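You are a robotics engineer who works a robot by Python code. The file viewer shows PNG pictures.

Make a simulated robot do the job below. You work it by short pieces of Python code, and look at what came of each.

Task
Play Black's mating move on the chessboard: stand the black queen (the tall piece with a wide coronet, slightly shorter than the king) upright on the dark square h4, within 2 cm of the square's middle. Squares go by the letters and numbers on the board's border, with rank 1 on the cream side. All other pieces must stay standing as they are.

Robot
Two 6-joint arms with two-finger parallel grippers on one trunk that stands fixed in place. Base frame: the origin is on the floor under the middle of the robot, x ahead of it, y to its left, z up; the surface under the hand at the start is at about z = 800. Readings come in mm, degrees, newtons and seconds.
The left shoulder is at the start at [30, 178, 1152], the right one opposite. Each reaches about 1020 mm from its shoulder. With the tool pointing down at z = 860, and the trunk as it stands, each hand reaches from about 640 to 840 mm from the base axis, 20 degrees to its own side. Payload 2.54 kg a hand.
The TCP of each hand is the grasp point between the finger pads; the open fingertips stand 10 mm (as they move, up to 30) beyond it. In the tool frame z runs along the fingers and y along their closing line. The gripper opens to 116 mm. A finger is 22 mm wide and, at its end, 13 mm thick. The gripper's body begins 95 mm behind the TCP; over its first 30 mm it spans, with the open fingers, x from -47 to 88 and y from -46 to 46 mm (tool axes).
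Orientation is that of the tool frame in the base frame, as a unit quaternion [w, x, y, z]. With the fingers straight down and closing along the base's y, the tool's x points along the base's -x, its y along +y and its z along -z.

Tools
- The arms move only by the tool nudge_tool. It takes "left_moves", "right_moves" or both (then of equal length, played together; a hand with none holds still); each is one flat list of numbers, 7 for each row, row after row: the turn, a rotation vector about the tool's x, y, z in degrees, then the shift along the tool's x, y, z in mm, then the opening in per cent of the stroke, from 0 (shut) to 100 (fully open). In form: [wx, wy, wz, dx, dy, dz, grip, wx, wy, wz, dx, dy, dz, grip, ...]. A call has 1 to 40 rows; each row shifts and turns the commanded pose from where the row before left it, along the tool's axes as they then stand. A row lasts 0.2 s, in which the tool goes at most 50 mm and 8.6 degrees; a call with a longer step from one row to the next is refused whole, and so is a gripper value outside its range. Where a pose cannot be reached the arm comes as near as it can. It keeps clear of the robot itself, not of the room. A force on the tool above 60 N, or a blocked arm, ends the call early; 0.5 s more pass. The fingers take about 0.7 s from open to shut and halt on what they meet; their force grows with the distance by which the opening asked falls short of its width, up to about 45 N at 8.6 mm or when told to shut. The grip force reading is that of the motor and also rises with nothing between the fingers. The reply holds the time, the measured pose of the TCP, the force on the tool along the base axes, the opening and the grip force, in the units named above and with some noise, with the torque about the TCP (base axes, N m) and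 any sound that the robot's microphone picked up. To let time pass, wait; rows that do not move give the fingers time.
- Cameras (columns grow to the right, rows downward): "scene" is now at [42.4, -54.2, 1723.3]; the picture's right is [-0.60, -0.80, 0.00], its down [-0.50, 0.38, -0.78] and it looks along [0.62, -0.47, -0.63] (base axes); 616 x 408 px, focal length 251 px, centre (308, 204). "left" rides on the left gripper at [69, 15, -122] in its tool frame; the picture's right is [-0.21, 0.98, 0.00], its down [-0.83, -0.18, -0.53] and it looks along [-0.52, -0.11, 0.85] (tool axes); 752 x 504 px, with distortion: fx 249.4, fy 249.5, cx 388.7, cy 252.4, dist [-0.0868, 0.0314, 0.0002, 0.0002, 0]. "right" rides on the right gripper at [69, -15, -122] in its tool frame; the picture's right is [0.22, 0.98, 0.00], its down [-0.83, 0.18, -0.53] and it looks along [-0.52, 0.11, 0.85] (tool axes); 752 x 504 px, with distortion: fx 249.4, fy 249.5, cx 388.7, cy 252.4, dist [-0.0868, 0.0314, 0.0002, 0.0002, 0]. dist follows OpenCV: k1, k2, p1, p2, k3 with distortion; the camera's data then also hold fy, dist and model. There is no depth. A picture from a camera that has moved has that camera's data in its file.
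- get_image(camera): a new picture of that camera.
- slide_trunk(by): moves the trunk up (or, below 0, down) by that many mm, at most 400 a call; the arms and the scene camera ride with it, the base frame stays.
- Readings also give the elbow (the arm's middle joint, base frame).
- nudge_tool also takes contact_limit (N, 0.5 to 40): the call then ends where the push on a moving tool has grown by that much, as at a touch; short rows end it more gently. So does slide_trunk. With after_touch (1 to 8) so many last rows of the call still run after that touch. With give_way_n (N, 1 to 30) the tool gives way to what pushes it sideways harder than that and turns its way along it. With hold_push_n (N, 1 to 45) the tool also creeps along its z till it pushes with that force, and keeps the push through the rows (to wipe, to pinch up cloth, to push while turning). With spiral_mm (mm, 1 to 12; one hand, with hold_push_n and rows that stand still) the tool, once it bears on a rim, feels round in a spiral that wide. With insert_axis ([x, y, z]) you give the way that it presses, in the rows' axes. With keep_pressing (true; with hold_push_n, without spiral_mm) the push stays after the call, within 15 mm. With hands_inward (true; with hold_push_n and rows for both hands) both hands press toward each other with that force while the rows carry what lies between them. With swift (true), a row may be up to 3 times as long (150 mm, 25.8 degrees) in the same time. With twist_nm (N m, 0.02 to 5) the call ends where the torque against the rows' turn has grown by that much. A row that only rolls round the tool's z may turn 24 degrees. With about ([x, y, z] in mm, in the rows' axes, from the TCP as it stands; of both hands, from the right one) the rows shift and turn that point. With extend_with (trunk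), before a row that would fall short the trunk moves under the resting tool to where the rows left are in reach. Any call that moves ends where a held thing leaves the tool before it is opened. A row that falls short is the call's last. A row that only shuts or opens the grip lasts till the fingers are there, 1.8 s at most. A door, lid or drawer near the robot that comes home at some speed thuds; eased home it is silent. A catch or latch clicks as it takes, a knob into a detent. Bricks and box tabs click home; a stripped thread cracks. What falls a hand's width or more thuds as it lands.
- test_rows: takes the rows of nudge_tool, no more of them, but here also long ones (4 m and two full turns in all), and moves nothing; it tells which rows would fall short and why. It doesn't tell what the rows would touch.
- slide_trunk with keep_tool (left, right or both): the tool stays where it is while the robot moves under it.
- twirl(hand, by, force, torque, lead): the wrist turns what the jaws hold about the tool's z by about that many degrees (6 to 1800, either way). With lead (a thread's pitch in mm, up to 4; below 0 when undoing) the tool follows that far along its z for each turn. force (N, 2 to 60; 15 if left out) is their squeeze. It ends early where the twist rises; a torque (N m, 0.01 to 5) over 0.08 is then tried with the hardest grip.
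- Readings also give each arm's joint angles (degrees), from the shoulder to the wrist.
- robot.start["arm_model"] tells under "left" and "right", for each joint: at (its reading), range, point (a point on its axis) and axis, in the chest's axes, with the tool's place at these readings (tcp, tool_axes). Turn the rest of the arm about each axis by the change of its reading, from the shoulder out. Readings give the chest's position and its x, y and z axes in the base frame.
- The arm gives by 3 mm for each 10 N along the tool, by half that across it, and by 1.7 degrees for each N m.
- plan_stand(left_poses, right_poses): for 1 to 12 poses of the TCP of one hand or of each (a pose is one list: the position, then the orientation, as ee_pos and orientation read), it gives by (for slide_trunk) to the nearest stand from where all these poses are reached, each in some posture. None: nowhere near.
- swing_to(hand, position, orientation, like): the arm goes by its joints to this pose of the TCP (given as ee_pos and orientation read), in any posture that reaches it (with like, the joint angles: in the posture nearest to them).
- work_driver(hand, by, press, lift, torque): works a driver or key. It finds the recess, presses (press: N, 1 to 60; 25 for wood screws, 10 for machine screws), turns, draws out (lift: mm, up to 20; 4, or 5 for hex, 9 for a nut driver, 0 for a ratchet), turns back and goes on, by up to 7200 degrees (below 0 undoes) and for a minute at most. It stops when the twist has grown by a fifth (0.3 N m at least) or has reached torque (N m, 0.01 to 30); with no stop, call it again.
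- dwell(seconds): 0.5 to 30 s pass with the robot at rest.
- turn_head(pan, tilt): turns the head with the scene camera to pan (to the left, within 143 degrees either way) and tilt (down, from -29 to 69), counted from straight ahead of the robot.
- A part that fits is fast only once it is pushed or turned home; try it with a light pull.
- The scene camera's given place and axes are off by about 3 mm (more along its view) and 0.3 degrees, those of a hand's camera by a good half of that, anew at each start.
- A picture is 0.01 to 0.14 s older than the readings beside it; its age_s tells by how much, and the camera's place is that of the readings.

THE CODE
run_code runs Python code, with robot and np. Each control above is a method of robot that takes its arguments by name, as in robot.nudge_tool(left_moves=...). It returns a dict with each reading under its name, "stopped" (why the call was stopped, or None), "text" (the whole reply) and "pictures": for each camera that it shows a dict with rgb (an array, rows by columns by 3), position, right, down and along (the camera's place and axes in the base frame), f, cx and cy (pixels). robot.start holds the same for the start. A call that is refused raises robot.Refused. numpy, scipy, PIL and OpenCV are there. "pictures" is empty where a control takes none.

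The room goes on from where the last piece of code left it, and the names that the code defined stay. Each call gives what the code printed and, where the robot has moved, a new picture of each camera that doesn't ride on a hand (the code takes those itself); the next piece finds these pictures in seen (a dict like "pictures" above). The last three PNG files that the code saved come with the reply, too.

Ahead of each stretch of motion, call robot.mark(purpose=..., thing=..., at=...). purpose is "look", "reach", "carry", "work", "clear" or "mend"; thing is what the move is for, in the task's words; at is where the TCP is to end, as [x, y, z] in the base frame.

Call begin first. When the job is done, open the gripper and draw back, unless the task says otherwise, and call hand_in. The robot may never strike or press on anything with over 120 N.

Request:
begin()

```text
The code runs in /workdir/runs/start0.
time_s: 0.0
left_ee_pos: [473.9, -95.8, 994.9]
left_orientation: [0.0, 0.0, 1.0, 0.001]
left_ft_force: [-0.4, 0.0, 0.1]
left_moment: [-0.02, -0.01, -0.01]
left_width: 116.3
left_gripper_force: 0.0
left_joint angles: [-31.7, 29.5, 0.0, 131.7, 0.0, 89.9, 31.7]
left_elbow: [178.4, 88.7, 1460.3]
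right_ee_pos: [329.1, -483.0, 1023.9]
right_orientation: [0.0, 0.0, 1.0, 0.001]
right_ft_force: [0.8, -0.3, 1.5]
right_moment: [0.03, 0.04, -0.03]
right_width: 116.1
right_gripper_force: 0.1
right_joint angles: [45.8, 14.0, 0.0, 133.2, 0.0, 89.9, -45.8]
right_elbow: [90.6, -240.3, 1495.1]
trunk travel left (down, up): [-200.0, 340.0]
chest position: [1.8, -2.6, 1150.3]
chest axes: [[1.0, 0.0002, -0.0023], [-0.0002, 1.0, 0.0016], [0.0023, -0.0016, 1.0]]
head pan, tilt: [-37.0, 39.0]
at 0 s; pictures: scene
```

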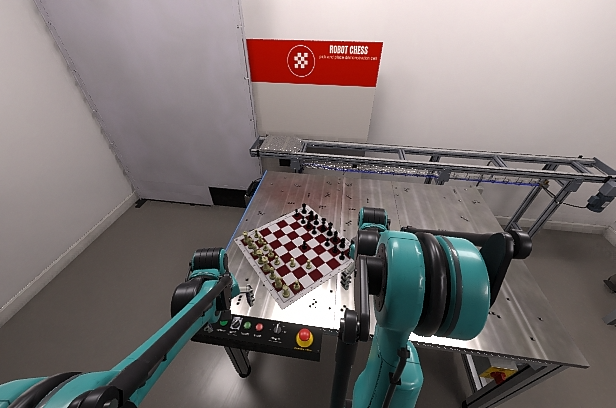

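```python
from PIL import Image
import cv2
print(robot.start.keys())
print(robot.start['arm_model'])
P={}
for c in ['scene','left','right']:
    r=robot.get_image(camera=c)
    p=r['pictures'][c];P[c]=p
    print(c,{k:v for k,v in p.items() if k!='rgb'})
im=Image.fromarray(P['scene']['rgb']).crop((220,190,380,320)).resize((1280,1040),Image.LANCZOS);im.save('s.png')
Image.fromarray(P['left']['rgb']).resize((1504,1008),Image.LANCZOS).save('l.png')
Image.fromarray(P['right']['rgb']).resize((1504,1008),Image.LANCZOS).save('r.png')
```

```text
dict_keys(['stopped', 'text', 'time_s', 'left_ee_pos', 'left_orientation', 'left_ft_force', 'left_moment', 'left_width', 'left_gripper_force', 'left_joint angles', 'left_elbow', 'right_ee_pos', 'right_orientation', 'right_ft_force', 'right_moment', 'right_width', 'right_gripper_force', 'right_joint angles', 'right_elbow', 'trunk travel left (down, up)', 'chest position', 'chest axes', 'head pan, tilt', 'pictures', 'arm_model'])
{'left': {'at': [-31.67, 29.48, 0.0, 131.67, -0.01, 89.91, 31.68], 'range': [[-129.0, 129.0], [-52.0, 84.0], [0.0, 0.0], [28.0, 167.0], [-164.0, 164.0], [-115.0, 115.0], [-172.0, 172.0]], 'point': [[27.8, 179.7, -162.7], [27.4, 180.0, 1.1], [71.6, 152.7, 93.6], [174.8, 89.1, 309.4], [382.8, -39.3, 93.1], [467.9, -91.8, 93.3], [468.2, -91.9, 28.3]], 'axis': [[-0.0023, 0.0016, 1.0], [0.0, 0.0, 0.0], [0.0, 0.0, 0.0], [0.0, 0.0, 0.0], [-0.8511, 0.525, -0.0027], [0.525, 0.8511, 0.0001], [-0.0037, 0.0022, 1.0]], 'slides': [False, False, False, False, False, False, False], 'tcp': [468.8, -92.3, -151.6], 'tool_axes': [[-1.0, -0.0002, -0.0037], [-0.0002, 1.0, -0.0022], [0.0037, -0.0022, -1.0]]}, 'right': {'at': [45.79, 14.04, 0.0, 133.2, 0.02, 89.92, -45.8], 'range': [[-129.0, 129.0], [-52.0, 84.0], [0.0, 0.0], [28.0, 167.0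], [-164.0, 164.0], [-115.0, 115.0], [-172.0, 172.0]], 'point': [[27.8, -176.6, -162.1], [27.4, -176.3, 1.7], [45.1, -194.6, 104.6], [86.4, -237.2, 344.9], [252.9, -408.1, 122.2], [322.6, -479.8, 122.4], [322.8, -479.9, 57.4]], 'axis': [[0.0023, -0.0016, -1.0], [0.0, 0.0, 0.0], [0.0, 0.0, 0.0], [0.0, 0.0, 0.0], [0.6973, -0.7168, 0.0027], [0.7167, 0.6973, 0.0009], [0.0035, -0.0023, -1.0]], 'slides': [False, False, False, False, False, False, False], 'tcp': [323.4, -480.4, -122.6], 'tool_axes': [[-1.0, -0.0002, -0.0035], [-0.0002, 1.0, -0.0023], [0.0035, -0.0023, -1.0]]}}
scene {'position': array([  42.4,  -54.2, 1723.3]), 'right': array([-6.015e-01, -7.989e-01,  1.000e-04]), 'down': array([-0.5043,  0.3797, -0.7756]), 'along': array([ 0.6195, -0.4666, -0.6313]), 'f': 251.1, 'cx': 308.0, 'cy': 204.0, 'age_s': 0.029}
left {'position': array([ 405.8,  -80.3, 1117.6]), 'right': array([0.2141, 0.9768, 0.0012]), 'down': array([ 0.8258, -0.1816,  0.5339]), 'along': array([ 0.5217, -0.1133, -0.8455]), 'f': 249.4, 'cx': 388.7, 'cy': 252.4, 'fy': 249.5, 'dist': array([-0.0868,  0.0314,  0.0002,  0.0002,  0.    ]), 'model': 'radial', 'age_s': 0.022}
right {'position': array([ 259.3, -497.9, 1146. ]), 'right': array([-2.149e-01,  9.766e-01,  9.000e-04]), 'down': array([0.8264, 0.1815, 0.533 ]), 'along': array([ 0.5205,  0.1152, -0.8461]), 'f': 249.4, 'cx': 388.7, 'cy': 252.4, 'fy': 249.5, 'dist': array([-0.0868,  0.0314,  0.0002,  0.0002,  0.    ]), 'model': 'radial', 'age_s': 0.019}
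at 0 s; pictures: s.png, l.png, r.png
```

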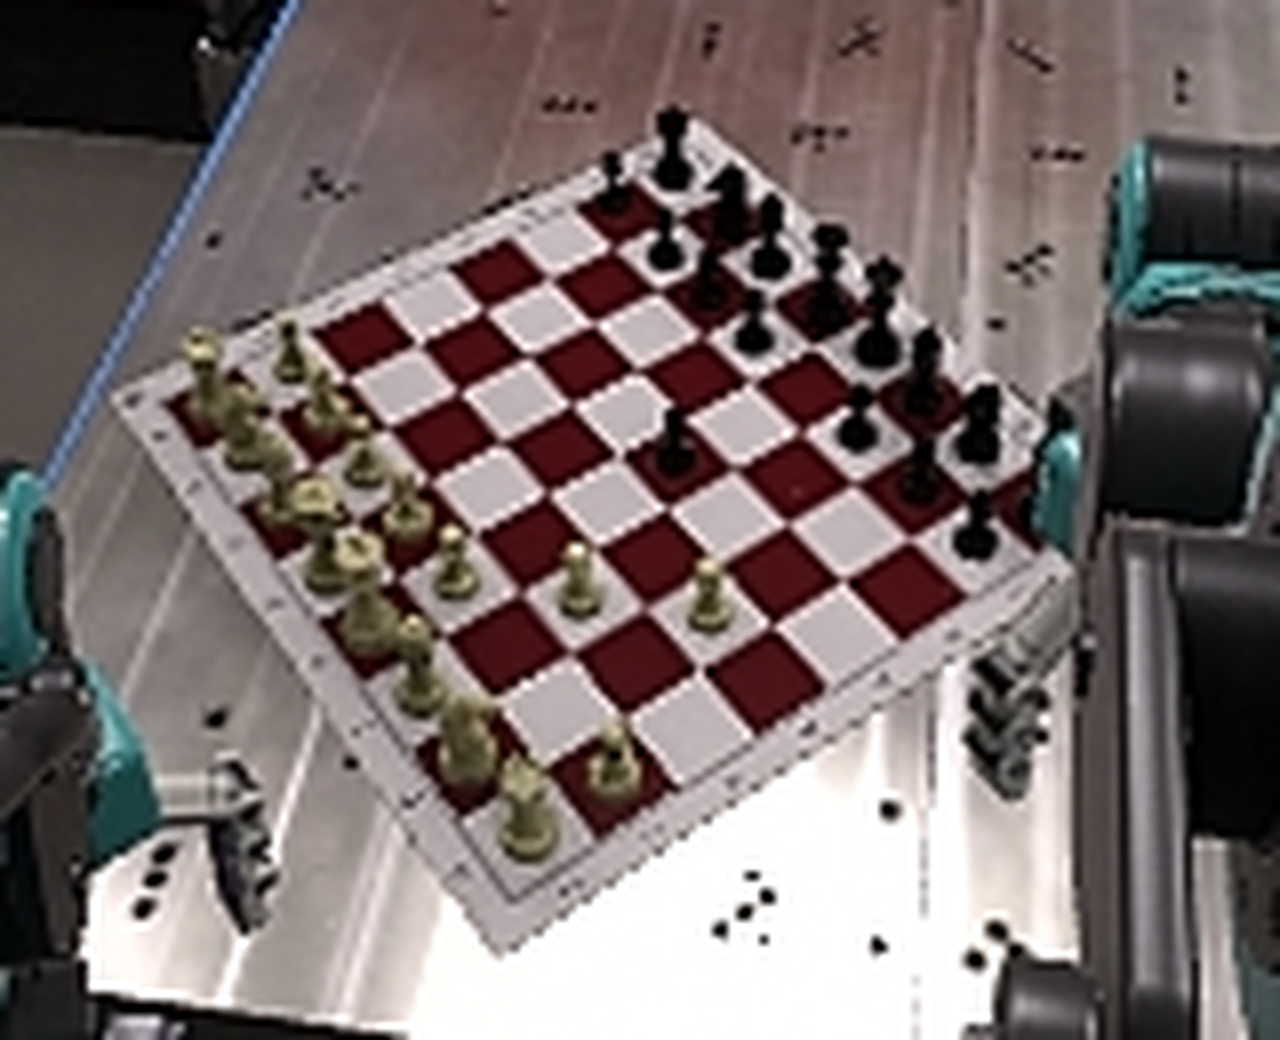

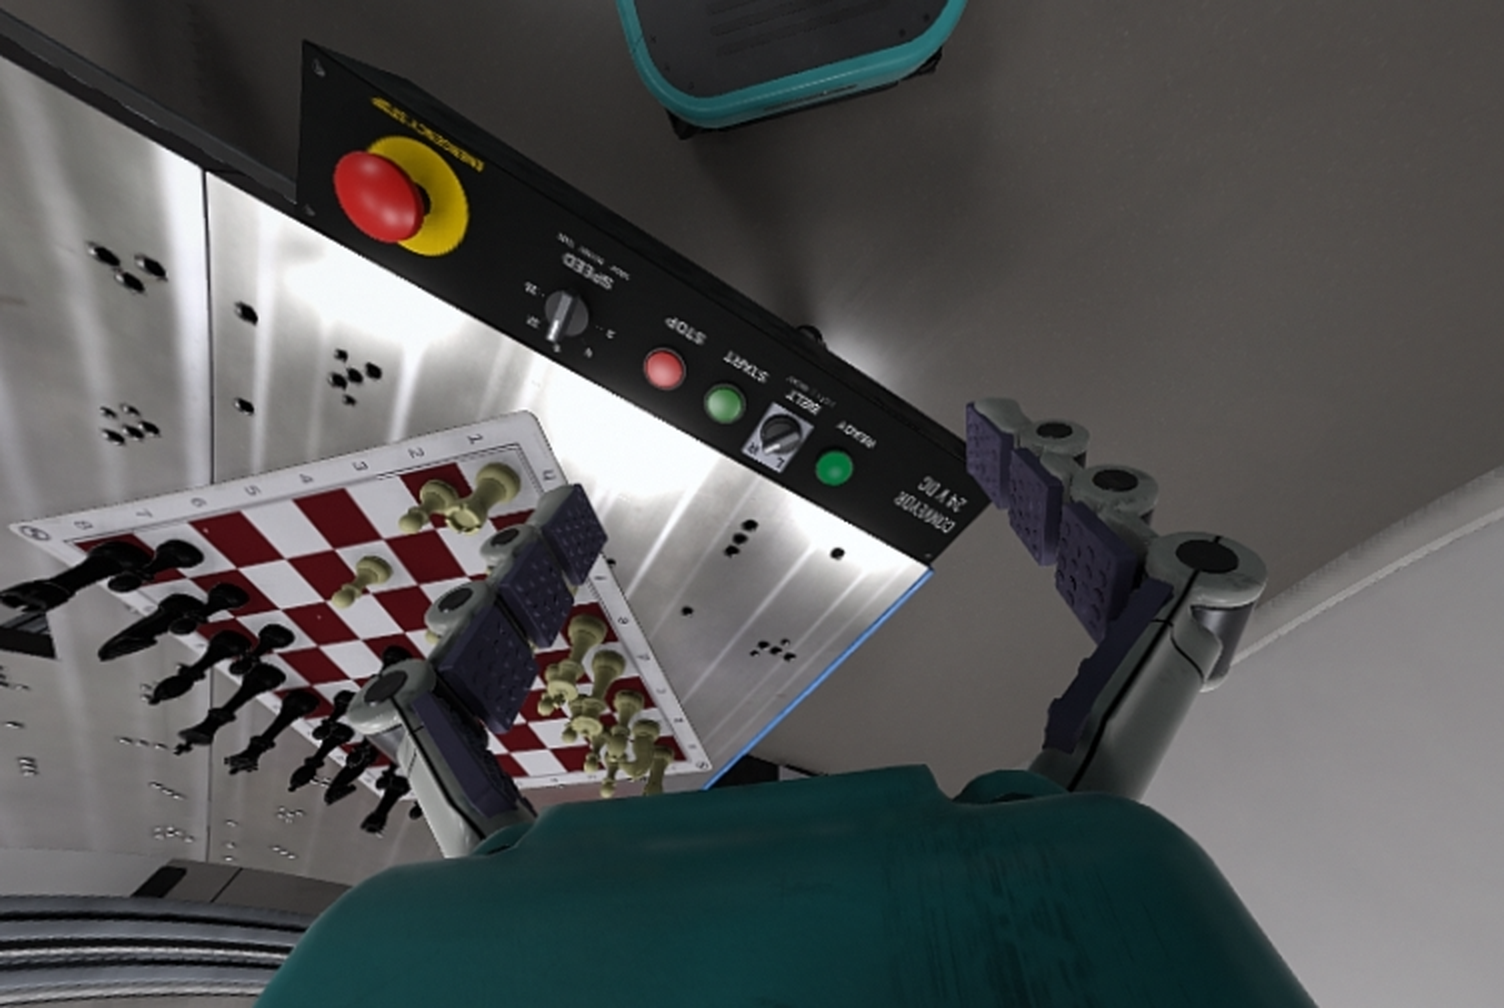

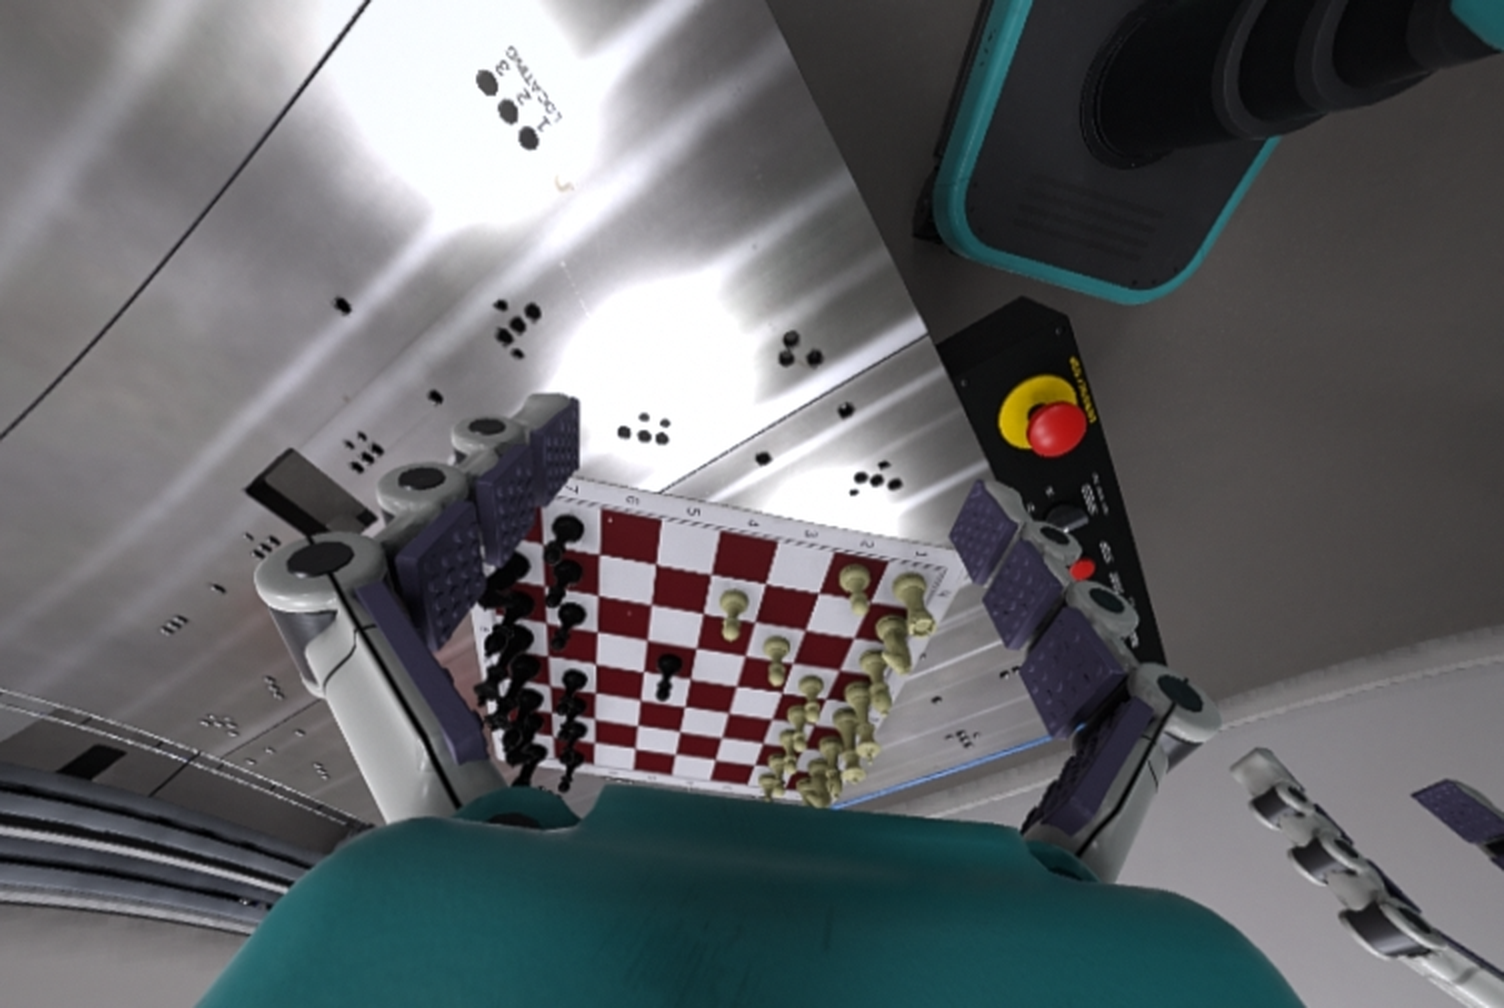

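```python
from scipy.optimize import least_squares
from scipy.spatial.transform import Rotation as Rot
def Kof(p):
    return np.array([[p['f'],0,p['cx']],[0,p.get('fy',p['f']),p['cy']],[0,0,1.]]), np.array(p.get('dist',np.zeros(5)),float)
def Rof(p): return np.array([p['right'],p['down'],p['along']],float)
def proj(p,X):
    X=np.atleast_2d(X).astype(float);K,d=Kof(p)
    c=(X-p['position'])@Rof(p).T
    return cv2.projectPoints(c,np.zeros(3),np.zeros(3),K,d)[0].reshape(-1,2)
def ray(p,uv):
    K,d=Kof(p)
    n=cv2.undistortPointsIter(np.array(uv,float).reshape(-1,1,2),K,d,None,None,(3,100,1e-9)).reshape(-1,2)
    v=np.c_[n,np.ones(len(n))]@Rof(p)
    return v/np.linalg.norm(v,axis=1)[:,None]
def onz(p,uv,z):
    v=ray(p,uv);t=(z-p['position'][2])/v[:,2]
    return p['position']+v*t[:,None]
def tri(obs):
    A=np.zeros((3,3));b=np.zeros(3)
    for p,uv in obs:
        v=ray(p,[uv])[0];M=np.eye(3)-np.outer(v,v);A+=M;b+=M@p['position']
    X=np.linalg.solve(A,b)
    return X,[proj(p,X)[0]-uv for p,uv in obs]
S=lambda x,y:((x+.5)/8-.5+220,(y+.5)/8-.5+190)
H=lambda x,y:((x+.5)/2-.5,(y+.5)/2-.5)
# grid coords (file 0..8, rank 0..8)
obs=[('scene',(0,0),S(163,405)),('scene',(8,3),S(762,730)),('scene',(8,4),S(825,688)),('scene',(7,4),S(770,635)),('scene',(7,3),S(708,675)),('scene',(0,5),S(510,238)),('scene',(8,6),S(965,598)),
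('left',(8,3),H(346,488)),('left',(8,4),H(294,500)),('left',(7,4),H(325,548)),('left',(8,6),H(190,522)),('left',(8,1),H(457,463)),
('right',(8,3),H(777,542)),('right',(8,4),H(720,531)),('right',(7,4),H(716,576)),('right',(8,6),H(602,510)),('right',(8,1),H(884,561))]
def G(b,ij,h=0):
    ij=np.atleast_2d(ij).astype(float);x,y,z,th,s=b
    u=np.array([np.cos(th),np.sin(th),0]);v=np.array([-np.sin(th),np.cos(th),0])
    return np.array([x,y,z+h])+s*(ij[:,:1]*u+ij[:,1:]*v)
def res(b): return np.concatenate([proj(P[c],G(b,ij))[0]-uv for c,ij,uv in obs])
for c,ij,uv in obs: print(c,ij,onz(P[c],[uv],800))
o=least_squares(res,[800,-200,800,np.pi,45]);B=o.x;print(B,np.degrees(B[3]),o.fun.round(1))
def overlay(p,box,k,pts,name,gamma=1):
    x0,y0,x1,y1=box
    a=p['rgb'][y0:y1,x0:x1]
    a=(255*(a/255.)**gamma).astype(np.uint8)
    a=cv2.resize(a,None,fx=k,fy=k,interpolation=cv2.INTER_CUBIC)
    if pts is not None:
        for u,v in proj(p,pts):
            cv2.circle(a,(int(round((u-x0+.5)*k-.5)),int(round((v-y0+.5)*k-.5))),2,(0,255,0),-1)
    Image.fromarray(a).save(name)
gr=[(i,j) for i in range(9) for j in range(9)]
overlay(P['scene'],(220,190,380,320),8,G(B,gr),'s.png',.7)
overlay(P['left'],(0,190,370,430),4,G(B,gr),'l.png',.6)
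overlay(P['right'],(220,220,500,420),5,G(B,gr),'r.png',.6)
```

```text
scene (0, 0) [[ 924.39951845 -296.89779853  800.        ]]
scene (8, 3) [[ 519.60774428 -449.77713745  800.        ]]
scene (8, 4) [[ 519.67561133 -493.04554146  800.        ]]
scene (7, 4) [[ 564.46095161 -490.68081195  800.        ]]
scene (7, 3) [[ 564.23074445 -447.61652452  800.        ]]
scene (0, 5) [[ 923.89973602 -550.67525175  800.        ]]
scene (8, 6) [[ 518.13949723 -593.79019804  800.        ]]
left (8, 3) [[ 514.33851363 -446.22350692  800.        ]]
left (8, 4) [[ 514.49125999 -496.06232086  800.        ]]
left (7, 4) [[ 561.21059095 -504.84131795  800.        ]]
left (8, 6) [[ 514.12367843 -595.68495464  800.        ]]
left (8, 1) [[ 514.88360138 -346.04935934  800.        ]]
right (8, 3) [[ 508.73588431 -443.53095894  800.        ]]
right (8, 4) [[ 507.83926537 -493.23704633  800.        ]]
right (7, 4) [[ 557.79824064 -489.17841208  800.        ]]
right (8, 6) [[ 508.08014729 -592.98261432  800.        ]]
right (8, 1) [[ 508.96496344 -346.37040539  800.        ]]
[ 910.60787932 -297.12798329  801.24880438    3.13549675   49.73529455] 179.65073073189143 [ 1.2  1.5  0.1  1.9  1.3  1.1  1.  -0.  -0.2  0.7  0.7  1.7  1.   1.
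 -0.4 -1.3 -0.8 -1.5  4.7 -0.6 -1.3 -1.5 -0.4 -1.3 -0.6  1.8 -0.7  2.1
 -3.   1.5 -0.4  1.8  0.5  2.1]
at 0 s; pictures: s.png, l.png, r.png
```

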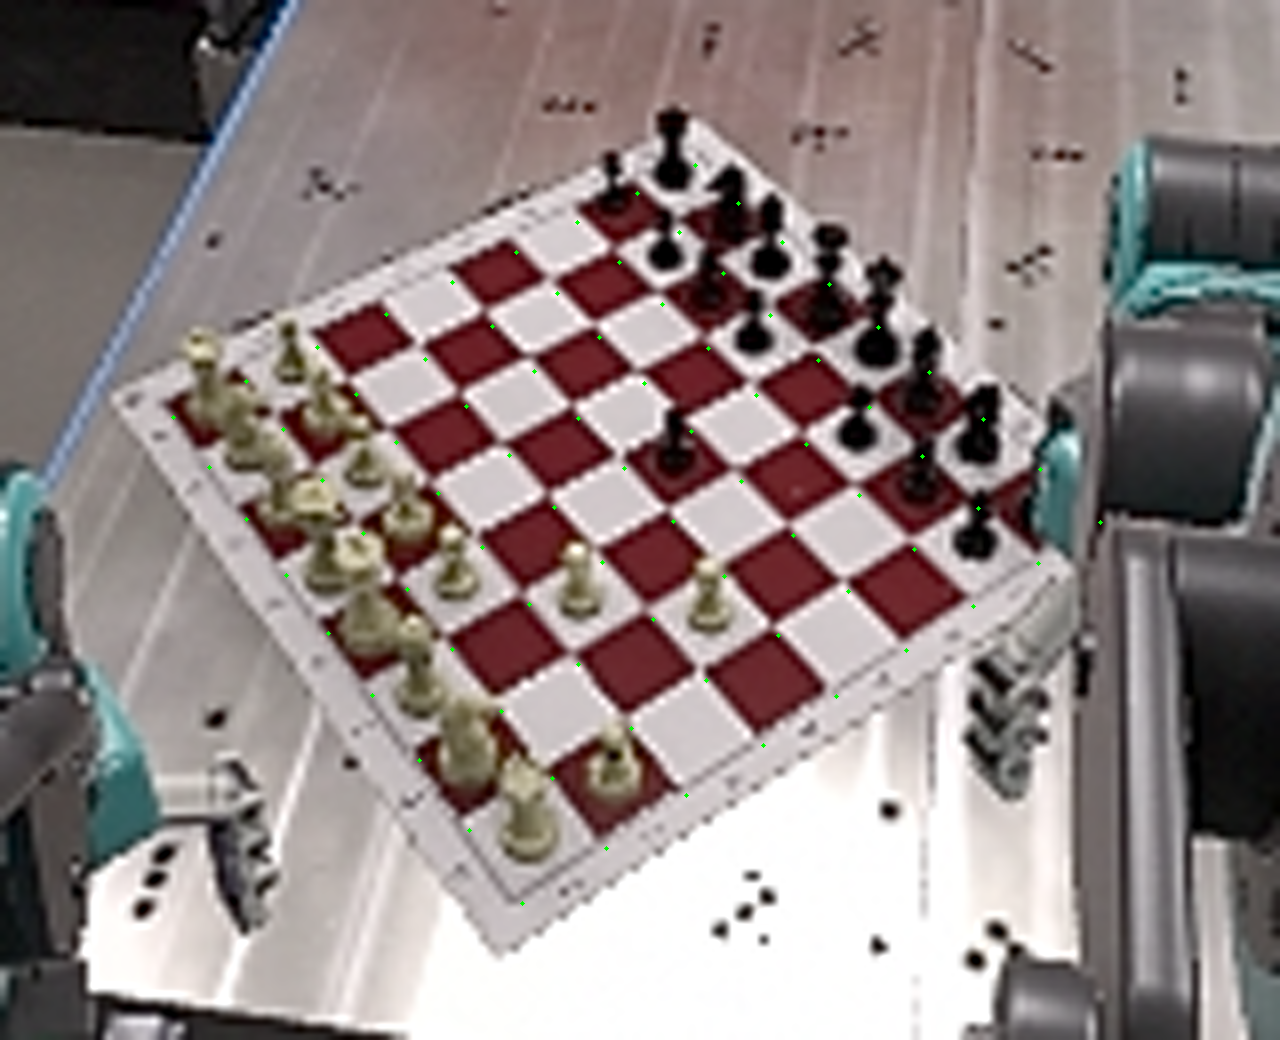

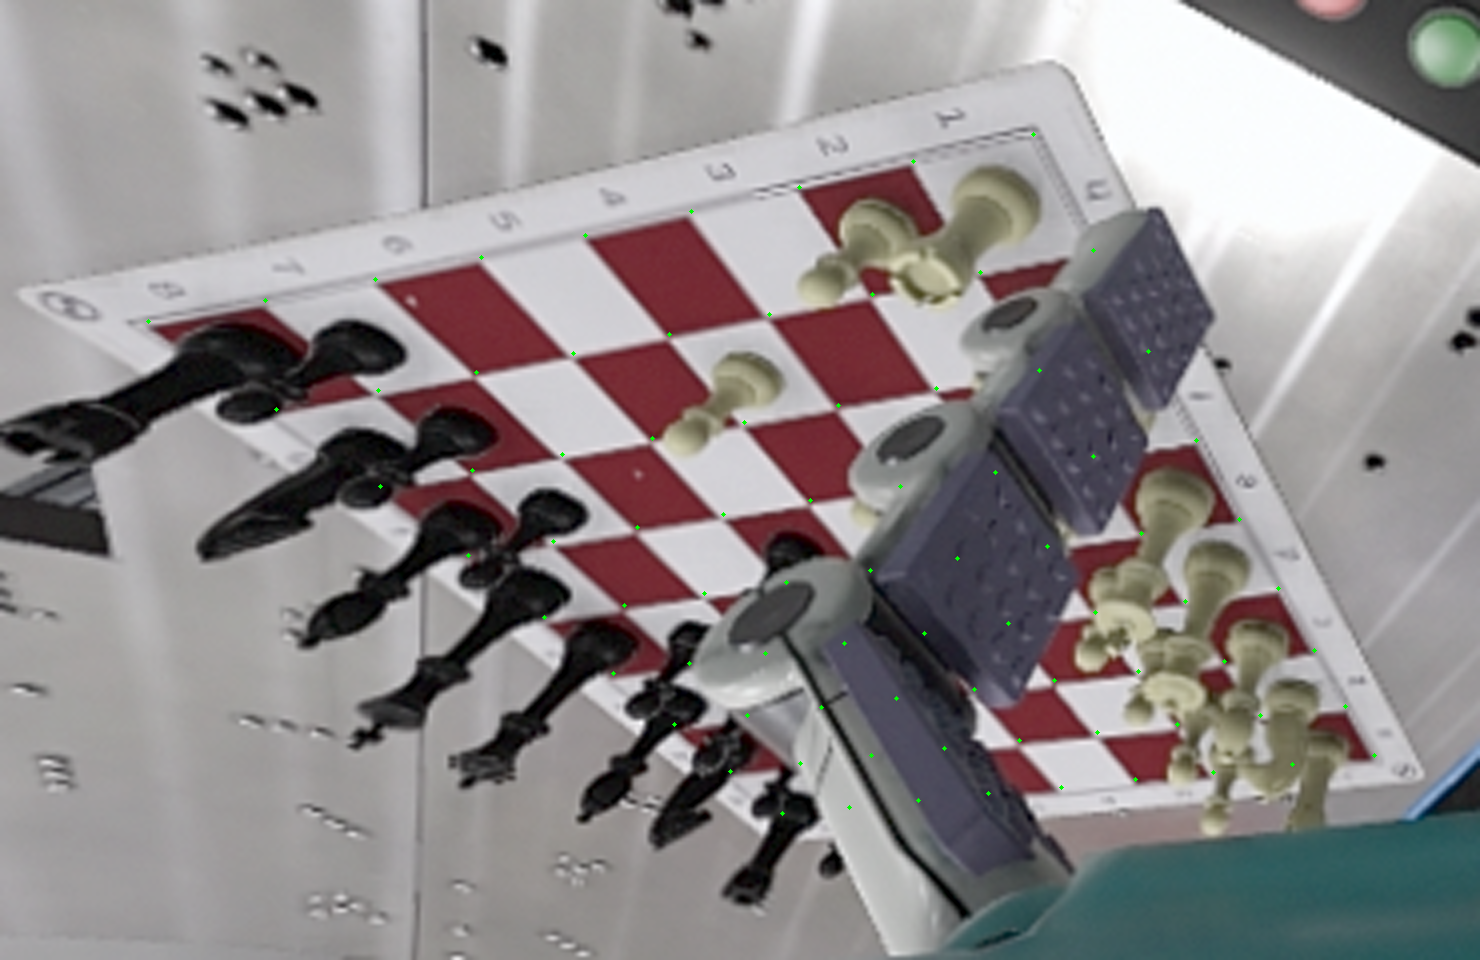

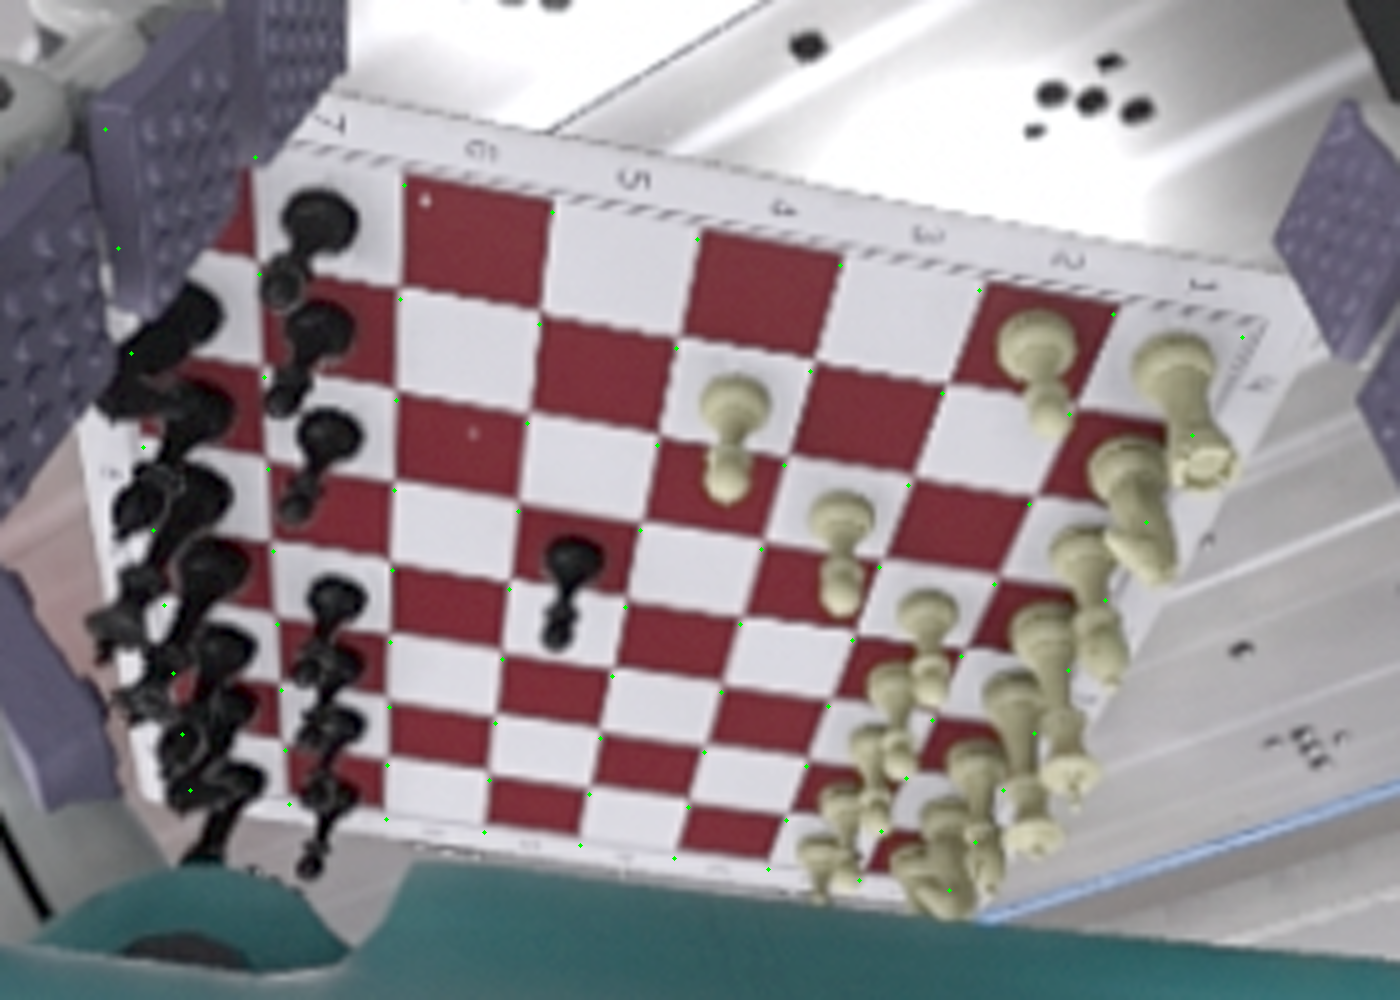

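```python
def corners(p,b,ijs,win=3,k=4,off=(0,0)):
    g=p['rgb'][:,:,1].astype(np.float32)
    g=cv2.resize(g,None,fx=k,fy=k,interpolation=cv2.INTER_CUBIC)
    uv=proj(p,G(b,ijs))+off
    c=((uv+.5)*k-.5).astype(np.float32).reshape(-1,1,2)
    c=cv2.cornerSubPix(g,c,(int(win*k),int(win*k)),(-1,-1),(3,100,1e-3)).reshape(-1,2)
    c=(c+.5)/k-.5
    return c,c-uv
IJ={'scene':[(1,3),(1,4),(1,5),(1,6),(2,3),(2,4),(2,5),(2,6),(3,3),(3,4),(3,5),(3,6),(4,3),(4,4),(4,6),(5,3),(5,4),(5,5),(5,6),(6,2),(6,3),(6,5),(6,6),(7,2),(7,3),(7,4),(7,5),(7,6)],
'left':[(7,3),(7,4),(7,5),(7,6),(6,3),(6,6),(5,4),(5,5),(5,6),(4,6),(4,7),(1,3),(2,3)],
'right':[(7,2),(7,3),(7,4),(7,5),(7,6),(6,2),(6,3),(6,4),(6,5),(6,6),(5,3),(5,4),(5,5),(5,6),(4,3),(4,4),(4,5),(4,6),(3,3),(3,4),(3,5),(3,6),(2,3),(2,4),(2,5),(2,6),(1,3),(1,4),(1,5),(1,6),(6,1),(5,1)]}
C={}
for c,off in [('scene',(-1,-1.3)),('left',(0,1)),('right',(0,-1.8))]:
    C[c],d=corners(P[c],B,IJ[c],win=2.5,off=off);print(c,d.round(1).tolist())
def adj(p,e):
    q=dict(p);R=Rof(p)
    R2=Rot.from_rotvec(np.radians(e[:3])).as_matrix()@R
    q['right'],q['down'],q['along']=R2;q['position']=p['position']+np.array(e[3:])@R
    return q
def res2(x):
    r=[]
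    for n,c in enumerate(['scene','left','right']):
        e=x[5+6*n:11+6*n]
        r.append(((proj(adj(P[c],e),G(x[:5],IJ[c]))-C[c])/.2).ravel())
        s=1 if c=='scene' else .6
        r.append(e/(s*np.array([.3,.3,.3,3,3,4])))
    return np.concatenate(r)
o=least_squares(res2,np.r_[B,np.zeros(18)],loss='soft_l1');B=o.x[:5];E={c:o.x[5+6*n:11+6*n] for n,c in enumerate(['scene','left','right'])}
print(B,np.degrees(B[3]),E,np.sqrt(np.mean(o.fun**2)),np.sqrt(np.diag(np.linalg.inv(o.jac.T@o.jac)))[:5])
PA={c:adj(P[c],E[c]) for c in E}
pts=np.concatenate([G(B,[(i+.5,7.5)],h) for i in [2,3,4,5] for h in range(0,121,10)])
overlay(PA['left'],(60,300,200,420),10,pts,'l.png',.5)
overlay(PA['scene'],(300,200,350,250),20,pts,'s.png',.6)
overlay(PA['right'],(225,290,305,390),10,pts,'r.png',.5)
print(G(B,[(3.5,7.5),(7.5,3.5)]))
```

```text
scene [[0.3, -0.6], [0.0, -0.6], [0.1, -0.5], [0.2, -0.5], [0.2, -0.4], [0.3, -0.6], [0.3, -0.3], [0.4, -1.1], [-0.1, -0.2], [0.3, -0.4], [0.1, -0.2], [0.4, -0.3], [0.1, -0.4], [0.5, -0.3], [0.4, -0.3], [-0.6, -0.8], [0.3, -0.2], [0.4, -0.3], [0.4, -0.1], [0.2, -0.0], [0.1, -0.0], [0.3, -0.0], [0.4, -0.1], [0.2, 0.1], [0.2, -0.0], [0.2, 0.1], [0.4, 0.0], [0.4, 0.1]]
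left [[-0.6, -0.0], [-0.5, 0.2], [-0.4, 0.3], [-0.6, 0.3], [-0.4, 0.1], [-0.2, 0.2], [-0.3, 0.1], [-0.3, 0.3], [-0.4, 0.1], [-0.3, 0.3], [-0.4, 0.5], [-0.2, 0.2], [-0.2, 0.1]]
right [[1.1, -0.3], [0.7, -0.6], [0.3, -0.3], [0.3, -1.0], [-0.1, -0.6], [1.2, 0.1], [0.8, -0.2], [0.5, -0.3], [0.3, -0.4], [-0.0, -0.3], [0.6, -0.0], [0.1, 0.1], [0.2, -0.1], [0.1, -0.0], [0.4, 0.3], [0.2, -0.3], [0.1, -0.2], [-0.3, 0.1], [0.3, 0.2], [0.1, 0.2], [0.1, 0.2], [-0.1, 0.1], [0.1, 0.3], [-0.0, 0.1], [-0.1, 0.1], [-0.3, -0.1], [0.1, 0.3], [-0.1, 0.3], [-0.0, 0.2], [-0.1, 0.2], [1.2, 0.2], [1.1, 0.2]]
[ 909.37199137 -297.40672516  802.59921408    3.13405812   49.93360717] 179.56830296060915 {'scene': array([ 0.39962693, -0.2082815 ,  0.27980339,  0.18701415, -0.44824006,
        4.01890409]), 'left': array([-0.17218685,  0.0842115 , -0.20482117,  1.32446879, -1.11430786,
       -3.17881011]), 'right': array([ 0.29889688,  0.01569529,  0.08568313, -1.36356395,  0.33872015,
        0.75887475])} 0.7729686381313889 [4.64477870e+00 2.29009899e+00 3.30242708e+00 2.64275747e-03
 3.37053117e-01]
[[ 731.78765493 -670.58136863  802.59921408]
 [ 533.56378735 -469.34771755  802.59921408]]
at 0 s; pictures: l.png, s.png, r.png
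```

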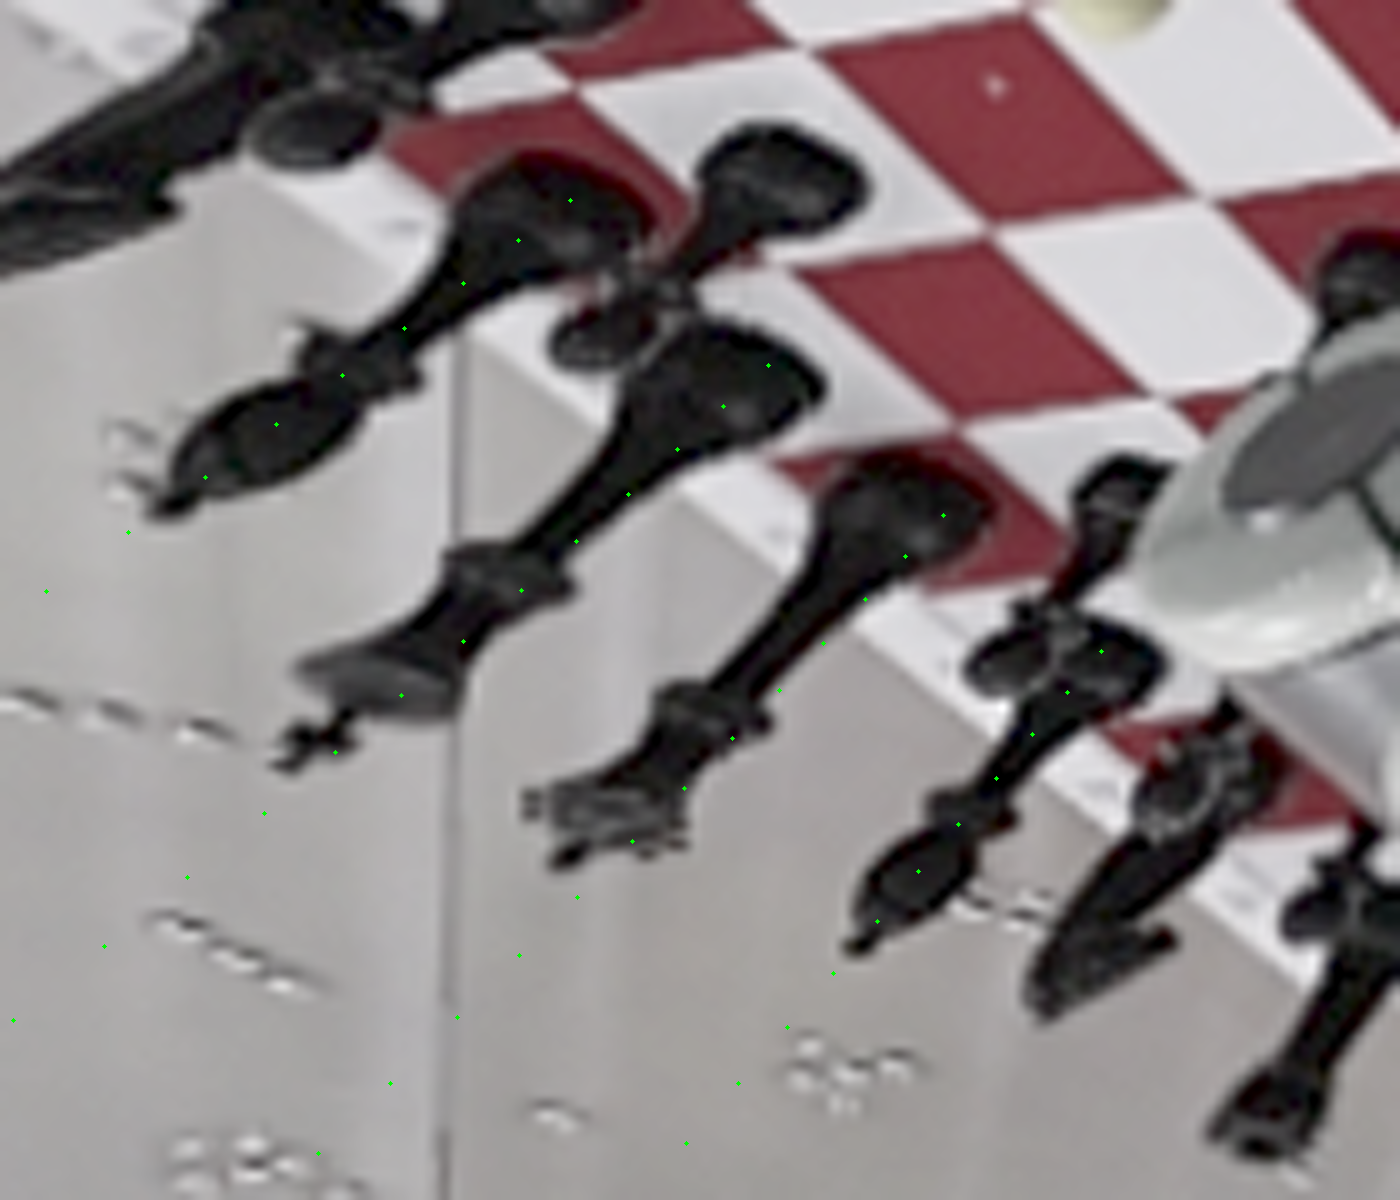

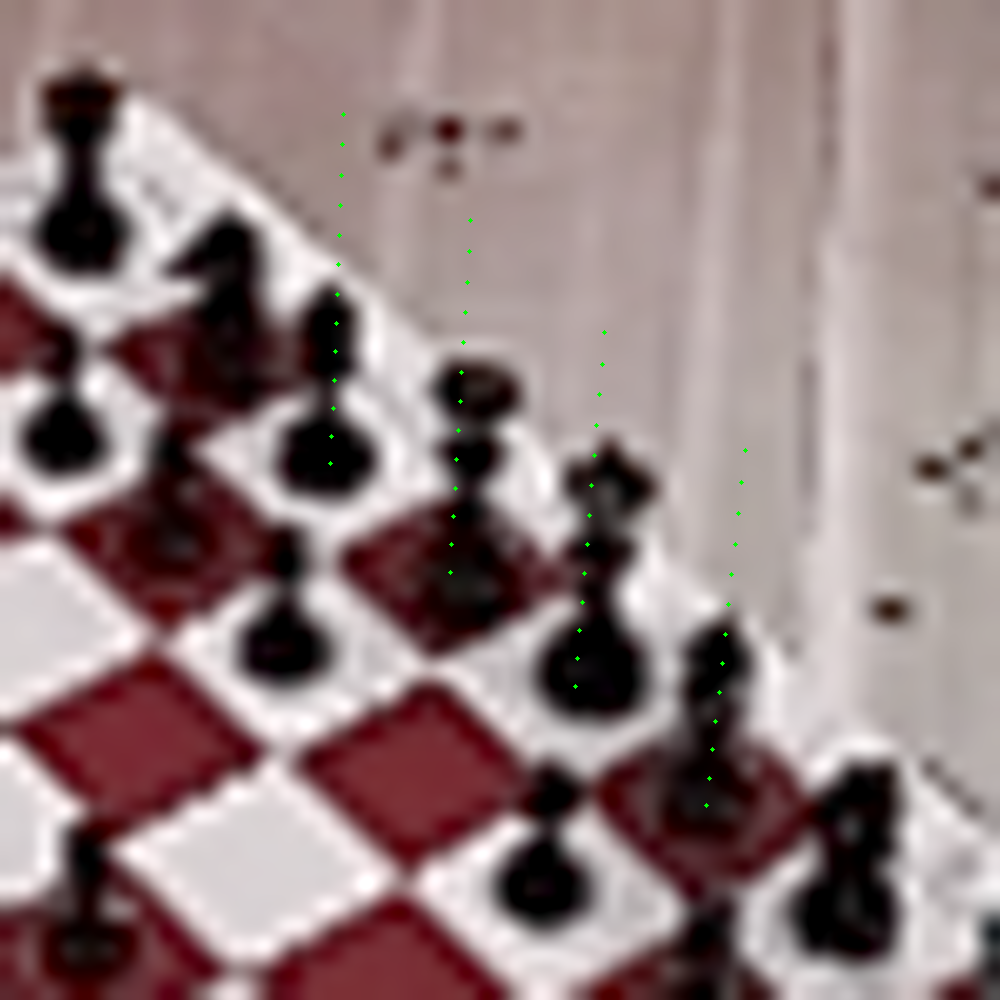

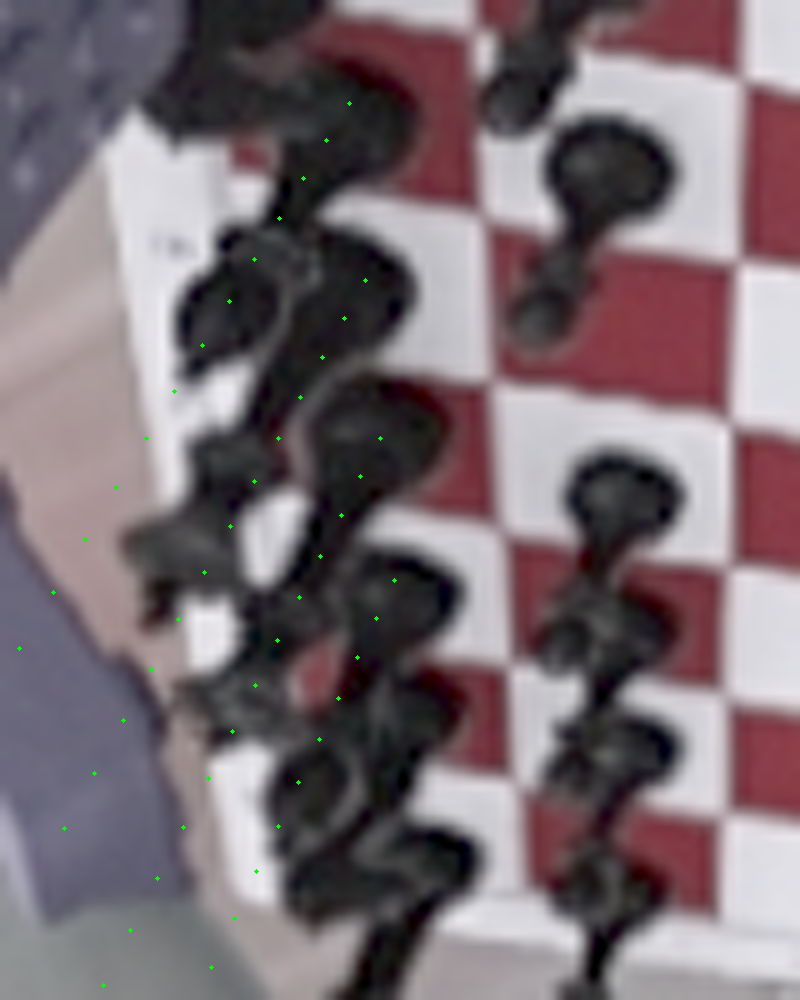

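```python
Z=lambda x,y,x0,y0,k:np.array(((x+.5)/k-.5+x0,(y+.5)/k-.5+y0))
L=lambda x,y:(PA['left'],Z(x,y,60,300,10));Sc=lambda x,y:(PA['scene'],Z(x,y,300,200,20));Rr=lambda x,y:(PA['right'],Z(x,y,225,290,10))
for n,ob in dict(qcrown=[L(605,822),Sc(477,390),Rr(240,703)],qcollar=[L(712,712),Sc(471,455)],kcrown=[L(380,683),Sc(610,487),Rr(183,556)],kcollar=[L(510,575),Sc(600,552)],bishop=[L(918,872),Sc(328,328)],btop=[L(855,948),Sc(330,292)],pawn=[L(1010,662),Sc(288,545),Rr(562,640)]).items():
    print(n,tri(ob))
def tool(az,tilt):
    a=np.radians(az);t=np.radians(tilt)
    z=np.array([np.cos(a)*np.sin(t),np.sin(a)*np.sin(t),-np.cos(t)]);y=np.array([-np.sin(a),np.cos(a),0]);x=np.cross(y,z)
    return np.c_[x,y,z]
def quat(R): 
    q=Rot.from_matrix(R).as_quat();return [q[3],q[0],q[1],q[2]]
def q2R(q): return Rot.from_quat([q[1],q[2],q[3],q[0]]).as_matrix()
for az in [0,-15,-35,-50,-65,-90]:
    for t in [0,15,25,35,45,55]:
        R=tool(az,t);p=np.array([728,-674,860])-R[:,2]*15
        r=robot.plan_stand(right_poses=[list(p)+quat(R)])
        print(az,t,r['text'][:100].replace('\n',' '))
overlay(P['right'],(100,170,640,450),3,None,'r.png',.6)
overlay(P['left'],(130,170,670,450),3,None,'l.png',.6)
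```

```text
qcrown (array([ 724.16107082, -669.05076129,  872.40129152]), [array([ 0.19703648, -0.43153353]), array([-0.03530342,  0.09246631]), array([-0.40608701,  0.47961946])])
qcollar (array([ 723.22222191, -667.64160489,  852.48154315]), [array([-0.06543533, -0.10365388]), array([-0.01228905, -0.0181754 ])])
kcrown (array([ 679.67228544, -674.29645564,  871.24381129]), [array([-0.17737051,  0.14237187]), array([-0.01036843,  0.00326597]), array([ 0.06533188, -0.19349378])])
kcollar (array([ 679.23278139, -672.35891988,  850.75474637]), [array([-0.06349877, -0.1089623 ]), array([-0.01040116, -0.01972898])])
bishop (array([ 779.07457621, -666.56917281,  854.75440778]), [array([0.02098568, 0.07278784]), array([0.04292183, 0.03629878])])
btop (array([ 777.09221022, -664.40149243,  870.3939817 ]), [array([-0.15775421, -0.25623249]), array([-0.06826787, -0.06334938])])
pawn (array([ 733.82735913, -618.28368742,  841.79717549]), [array([ 0.00921375, -0.26586112]), array([ 0.00121525, -0.03422442]), array([0.00252813, 0.11420645])])
0 0 by: None
0 15 by: None
0 25 by: None
0 35 by: -100.0
0 45 by: -100.0
0 55 by: -100.0
-15 0 by: None
-15 15 by: None
-15 25 by: None
-15 35 by: 0.0
-15 45 by: -100.0
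-15 55 by: -100.0
-35 0 by: None
-35 15 by: None
-35 25 by: None
-35 35 by: 0.0
-35 45 by: -100.0
-35 55 by: -100.0
-50 0 by: None
-50 15 by: None
-50 25 by: None
-50 35 by: 0.0
-50 45 by: -100.0
-50 55 by: -100.0
-65 0 by: None
-65 15 by: None
-65 25 by: None
-65 35 by: 0.0
-65 45 by: -100.0
-65 55 by: -100.0
-90 0 by: None
-90 15 by: None
-90 25 by: None
-90 35 by: None
-90 45 by: None
-90 55 by: None
at 0 s; pictures: scene, r.png, l.png
```

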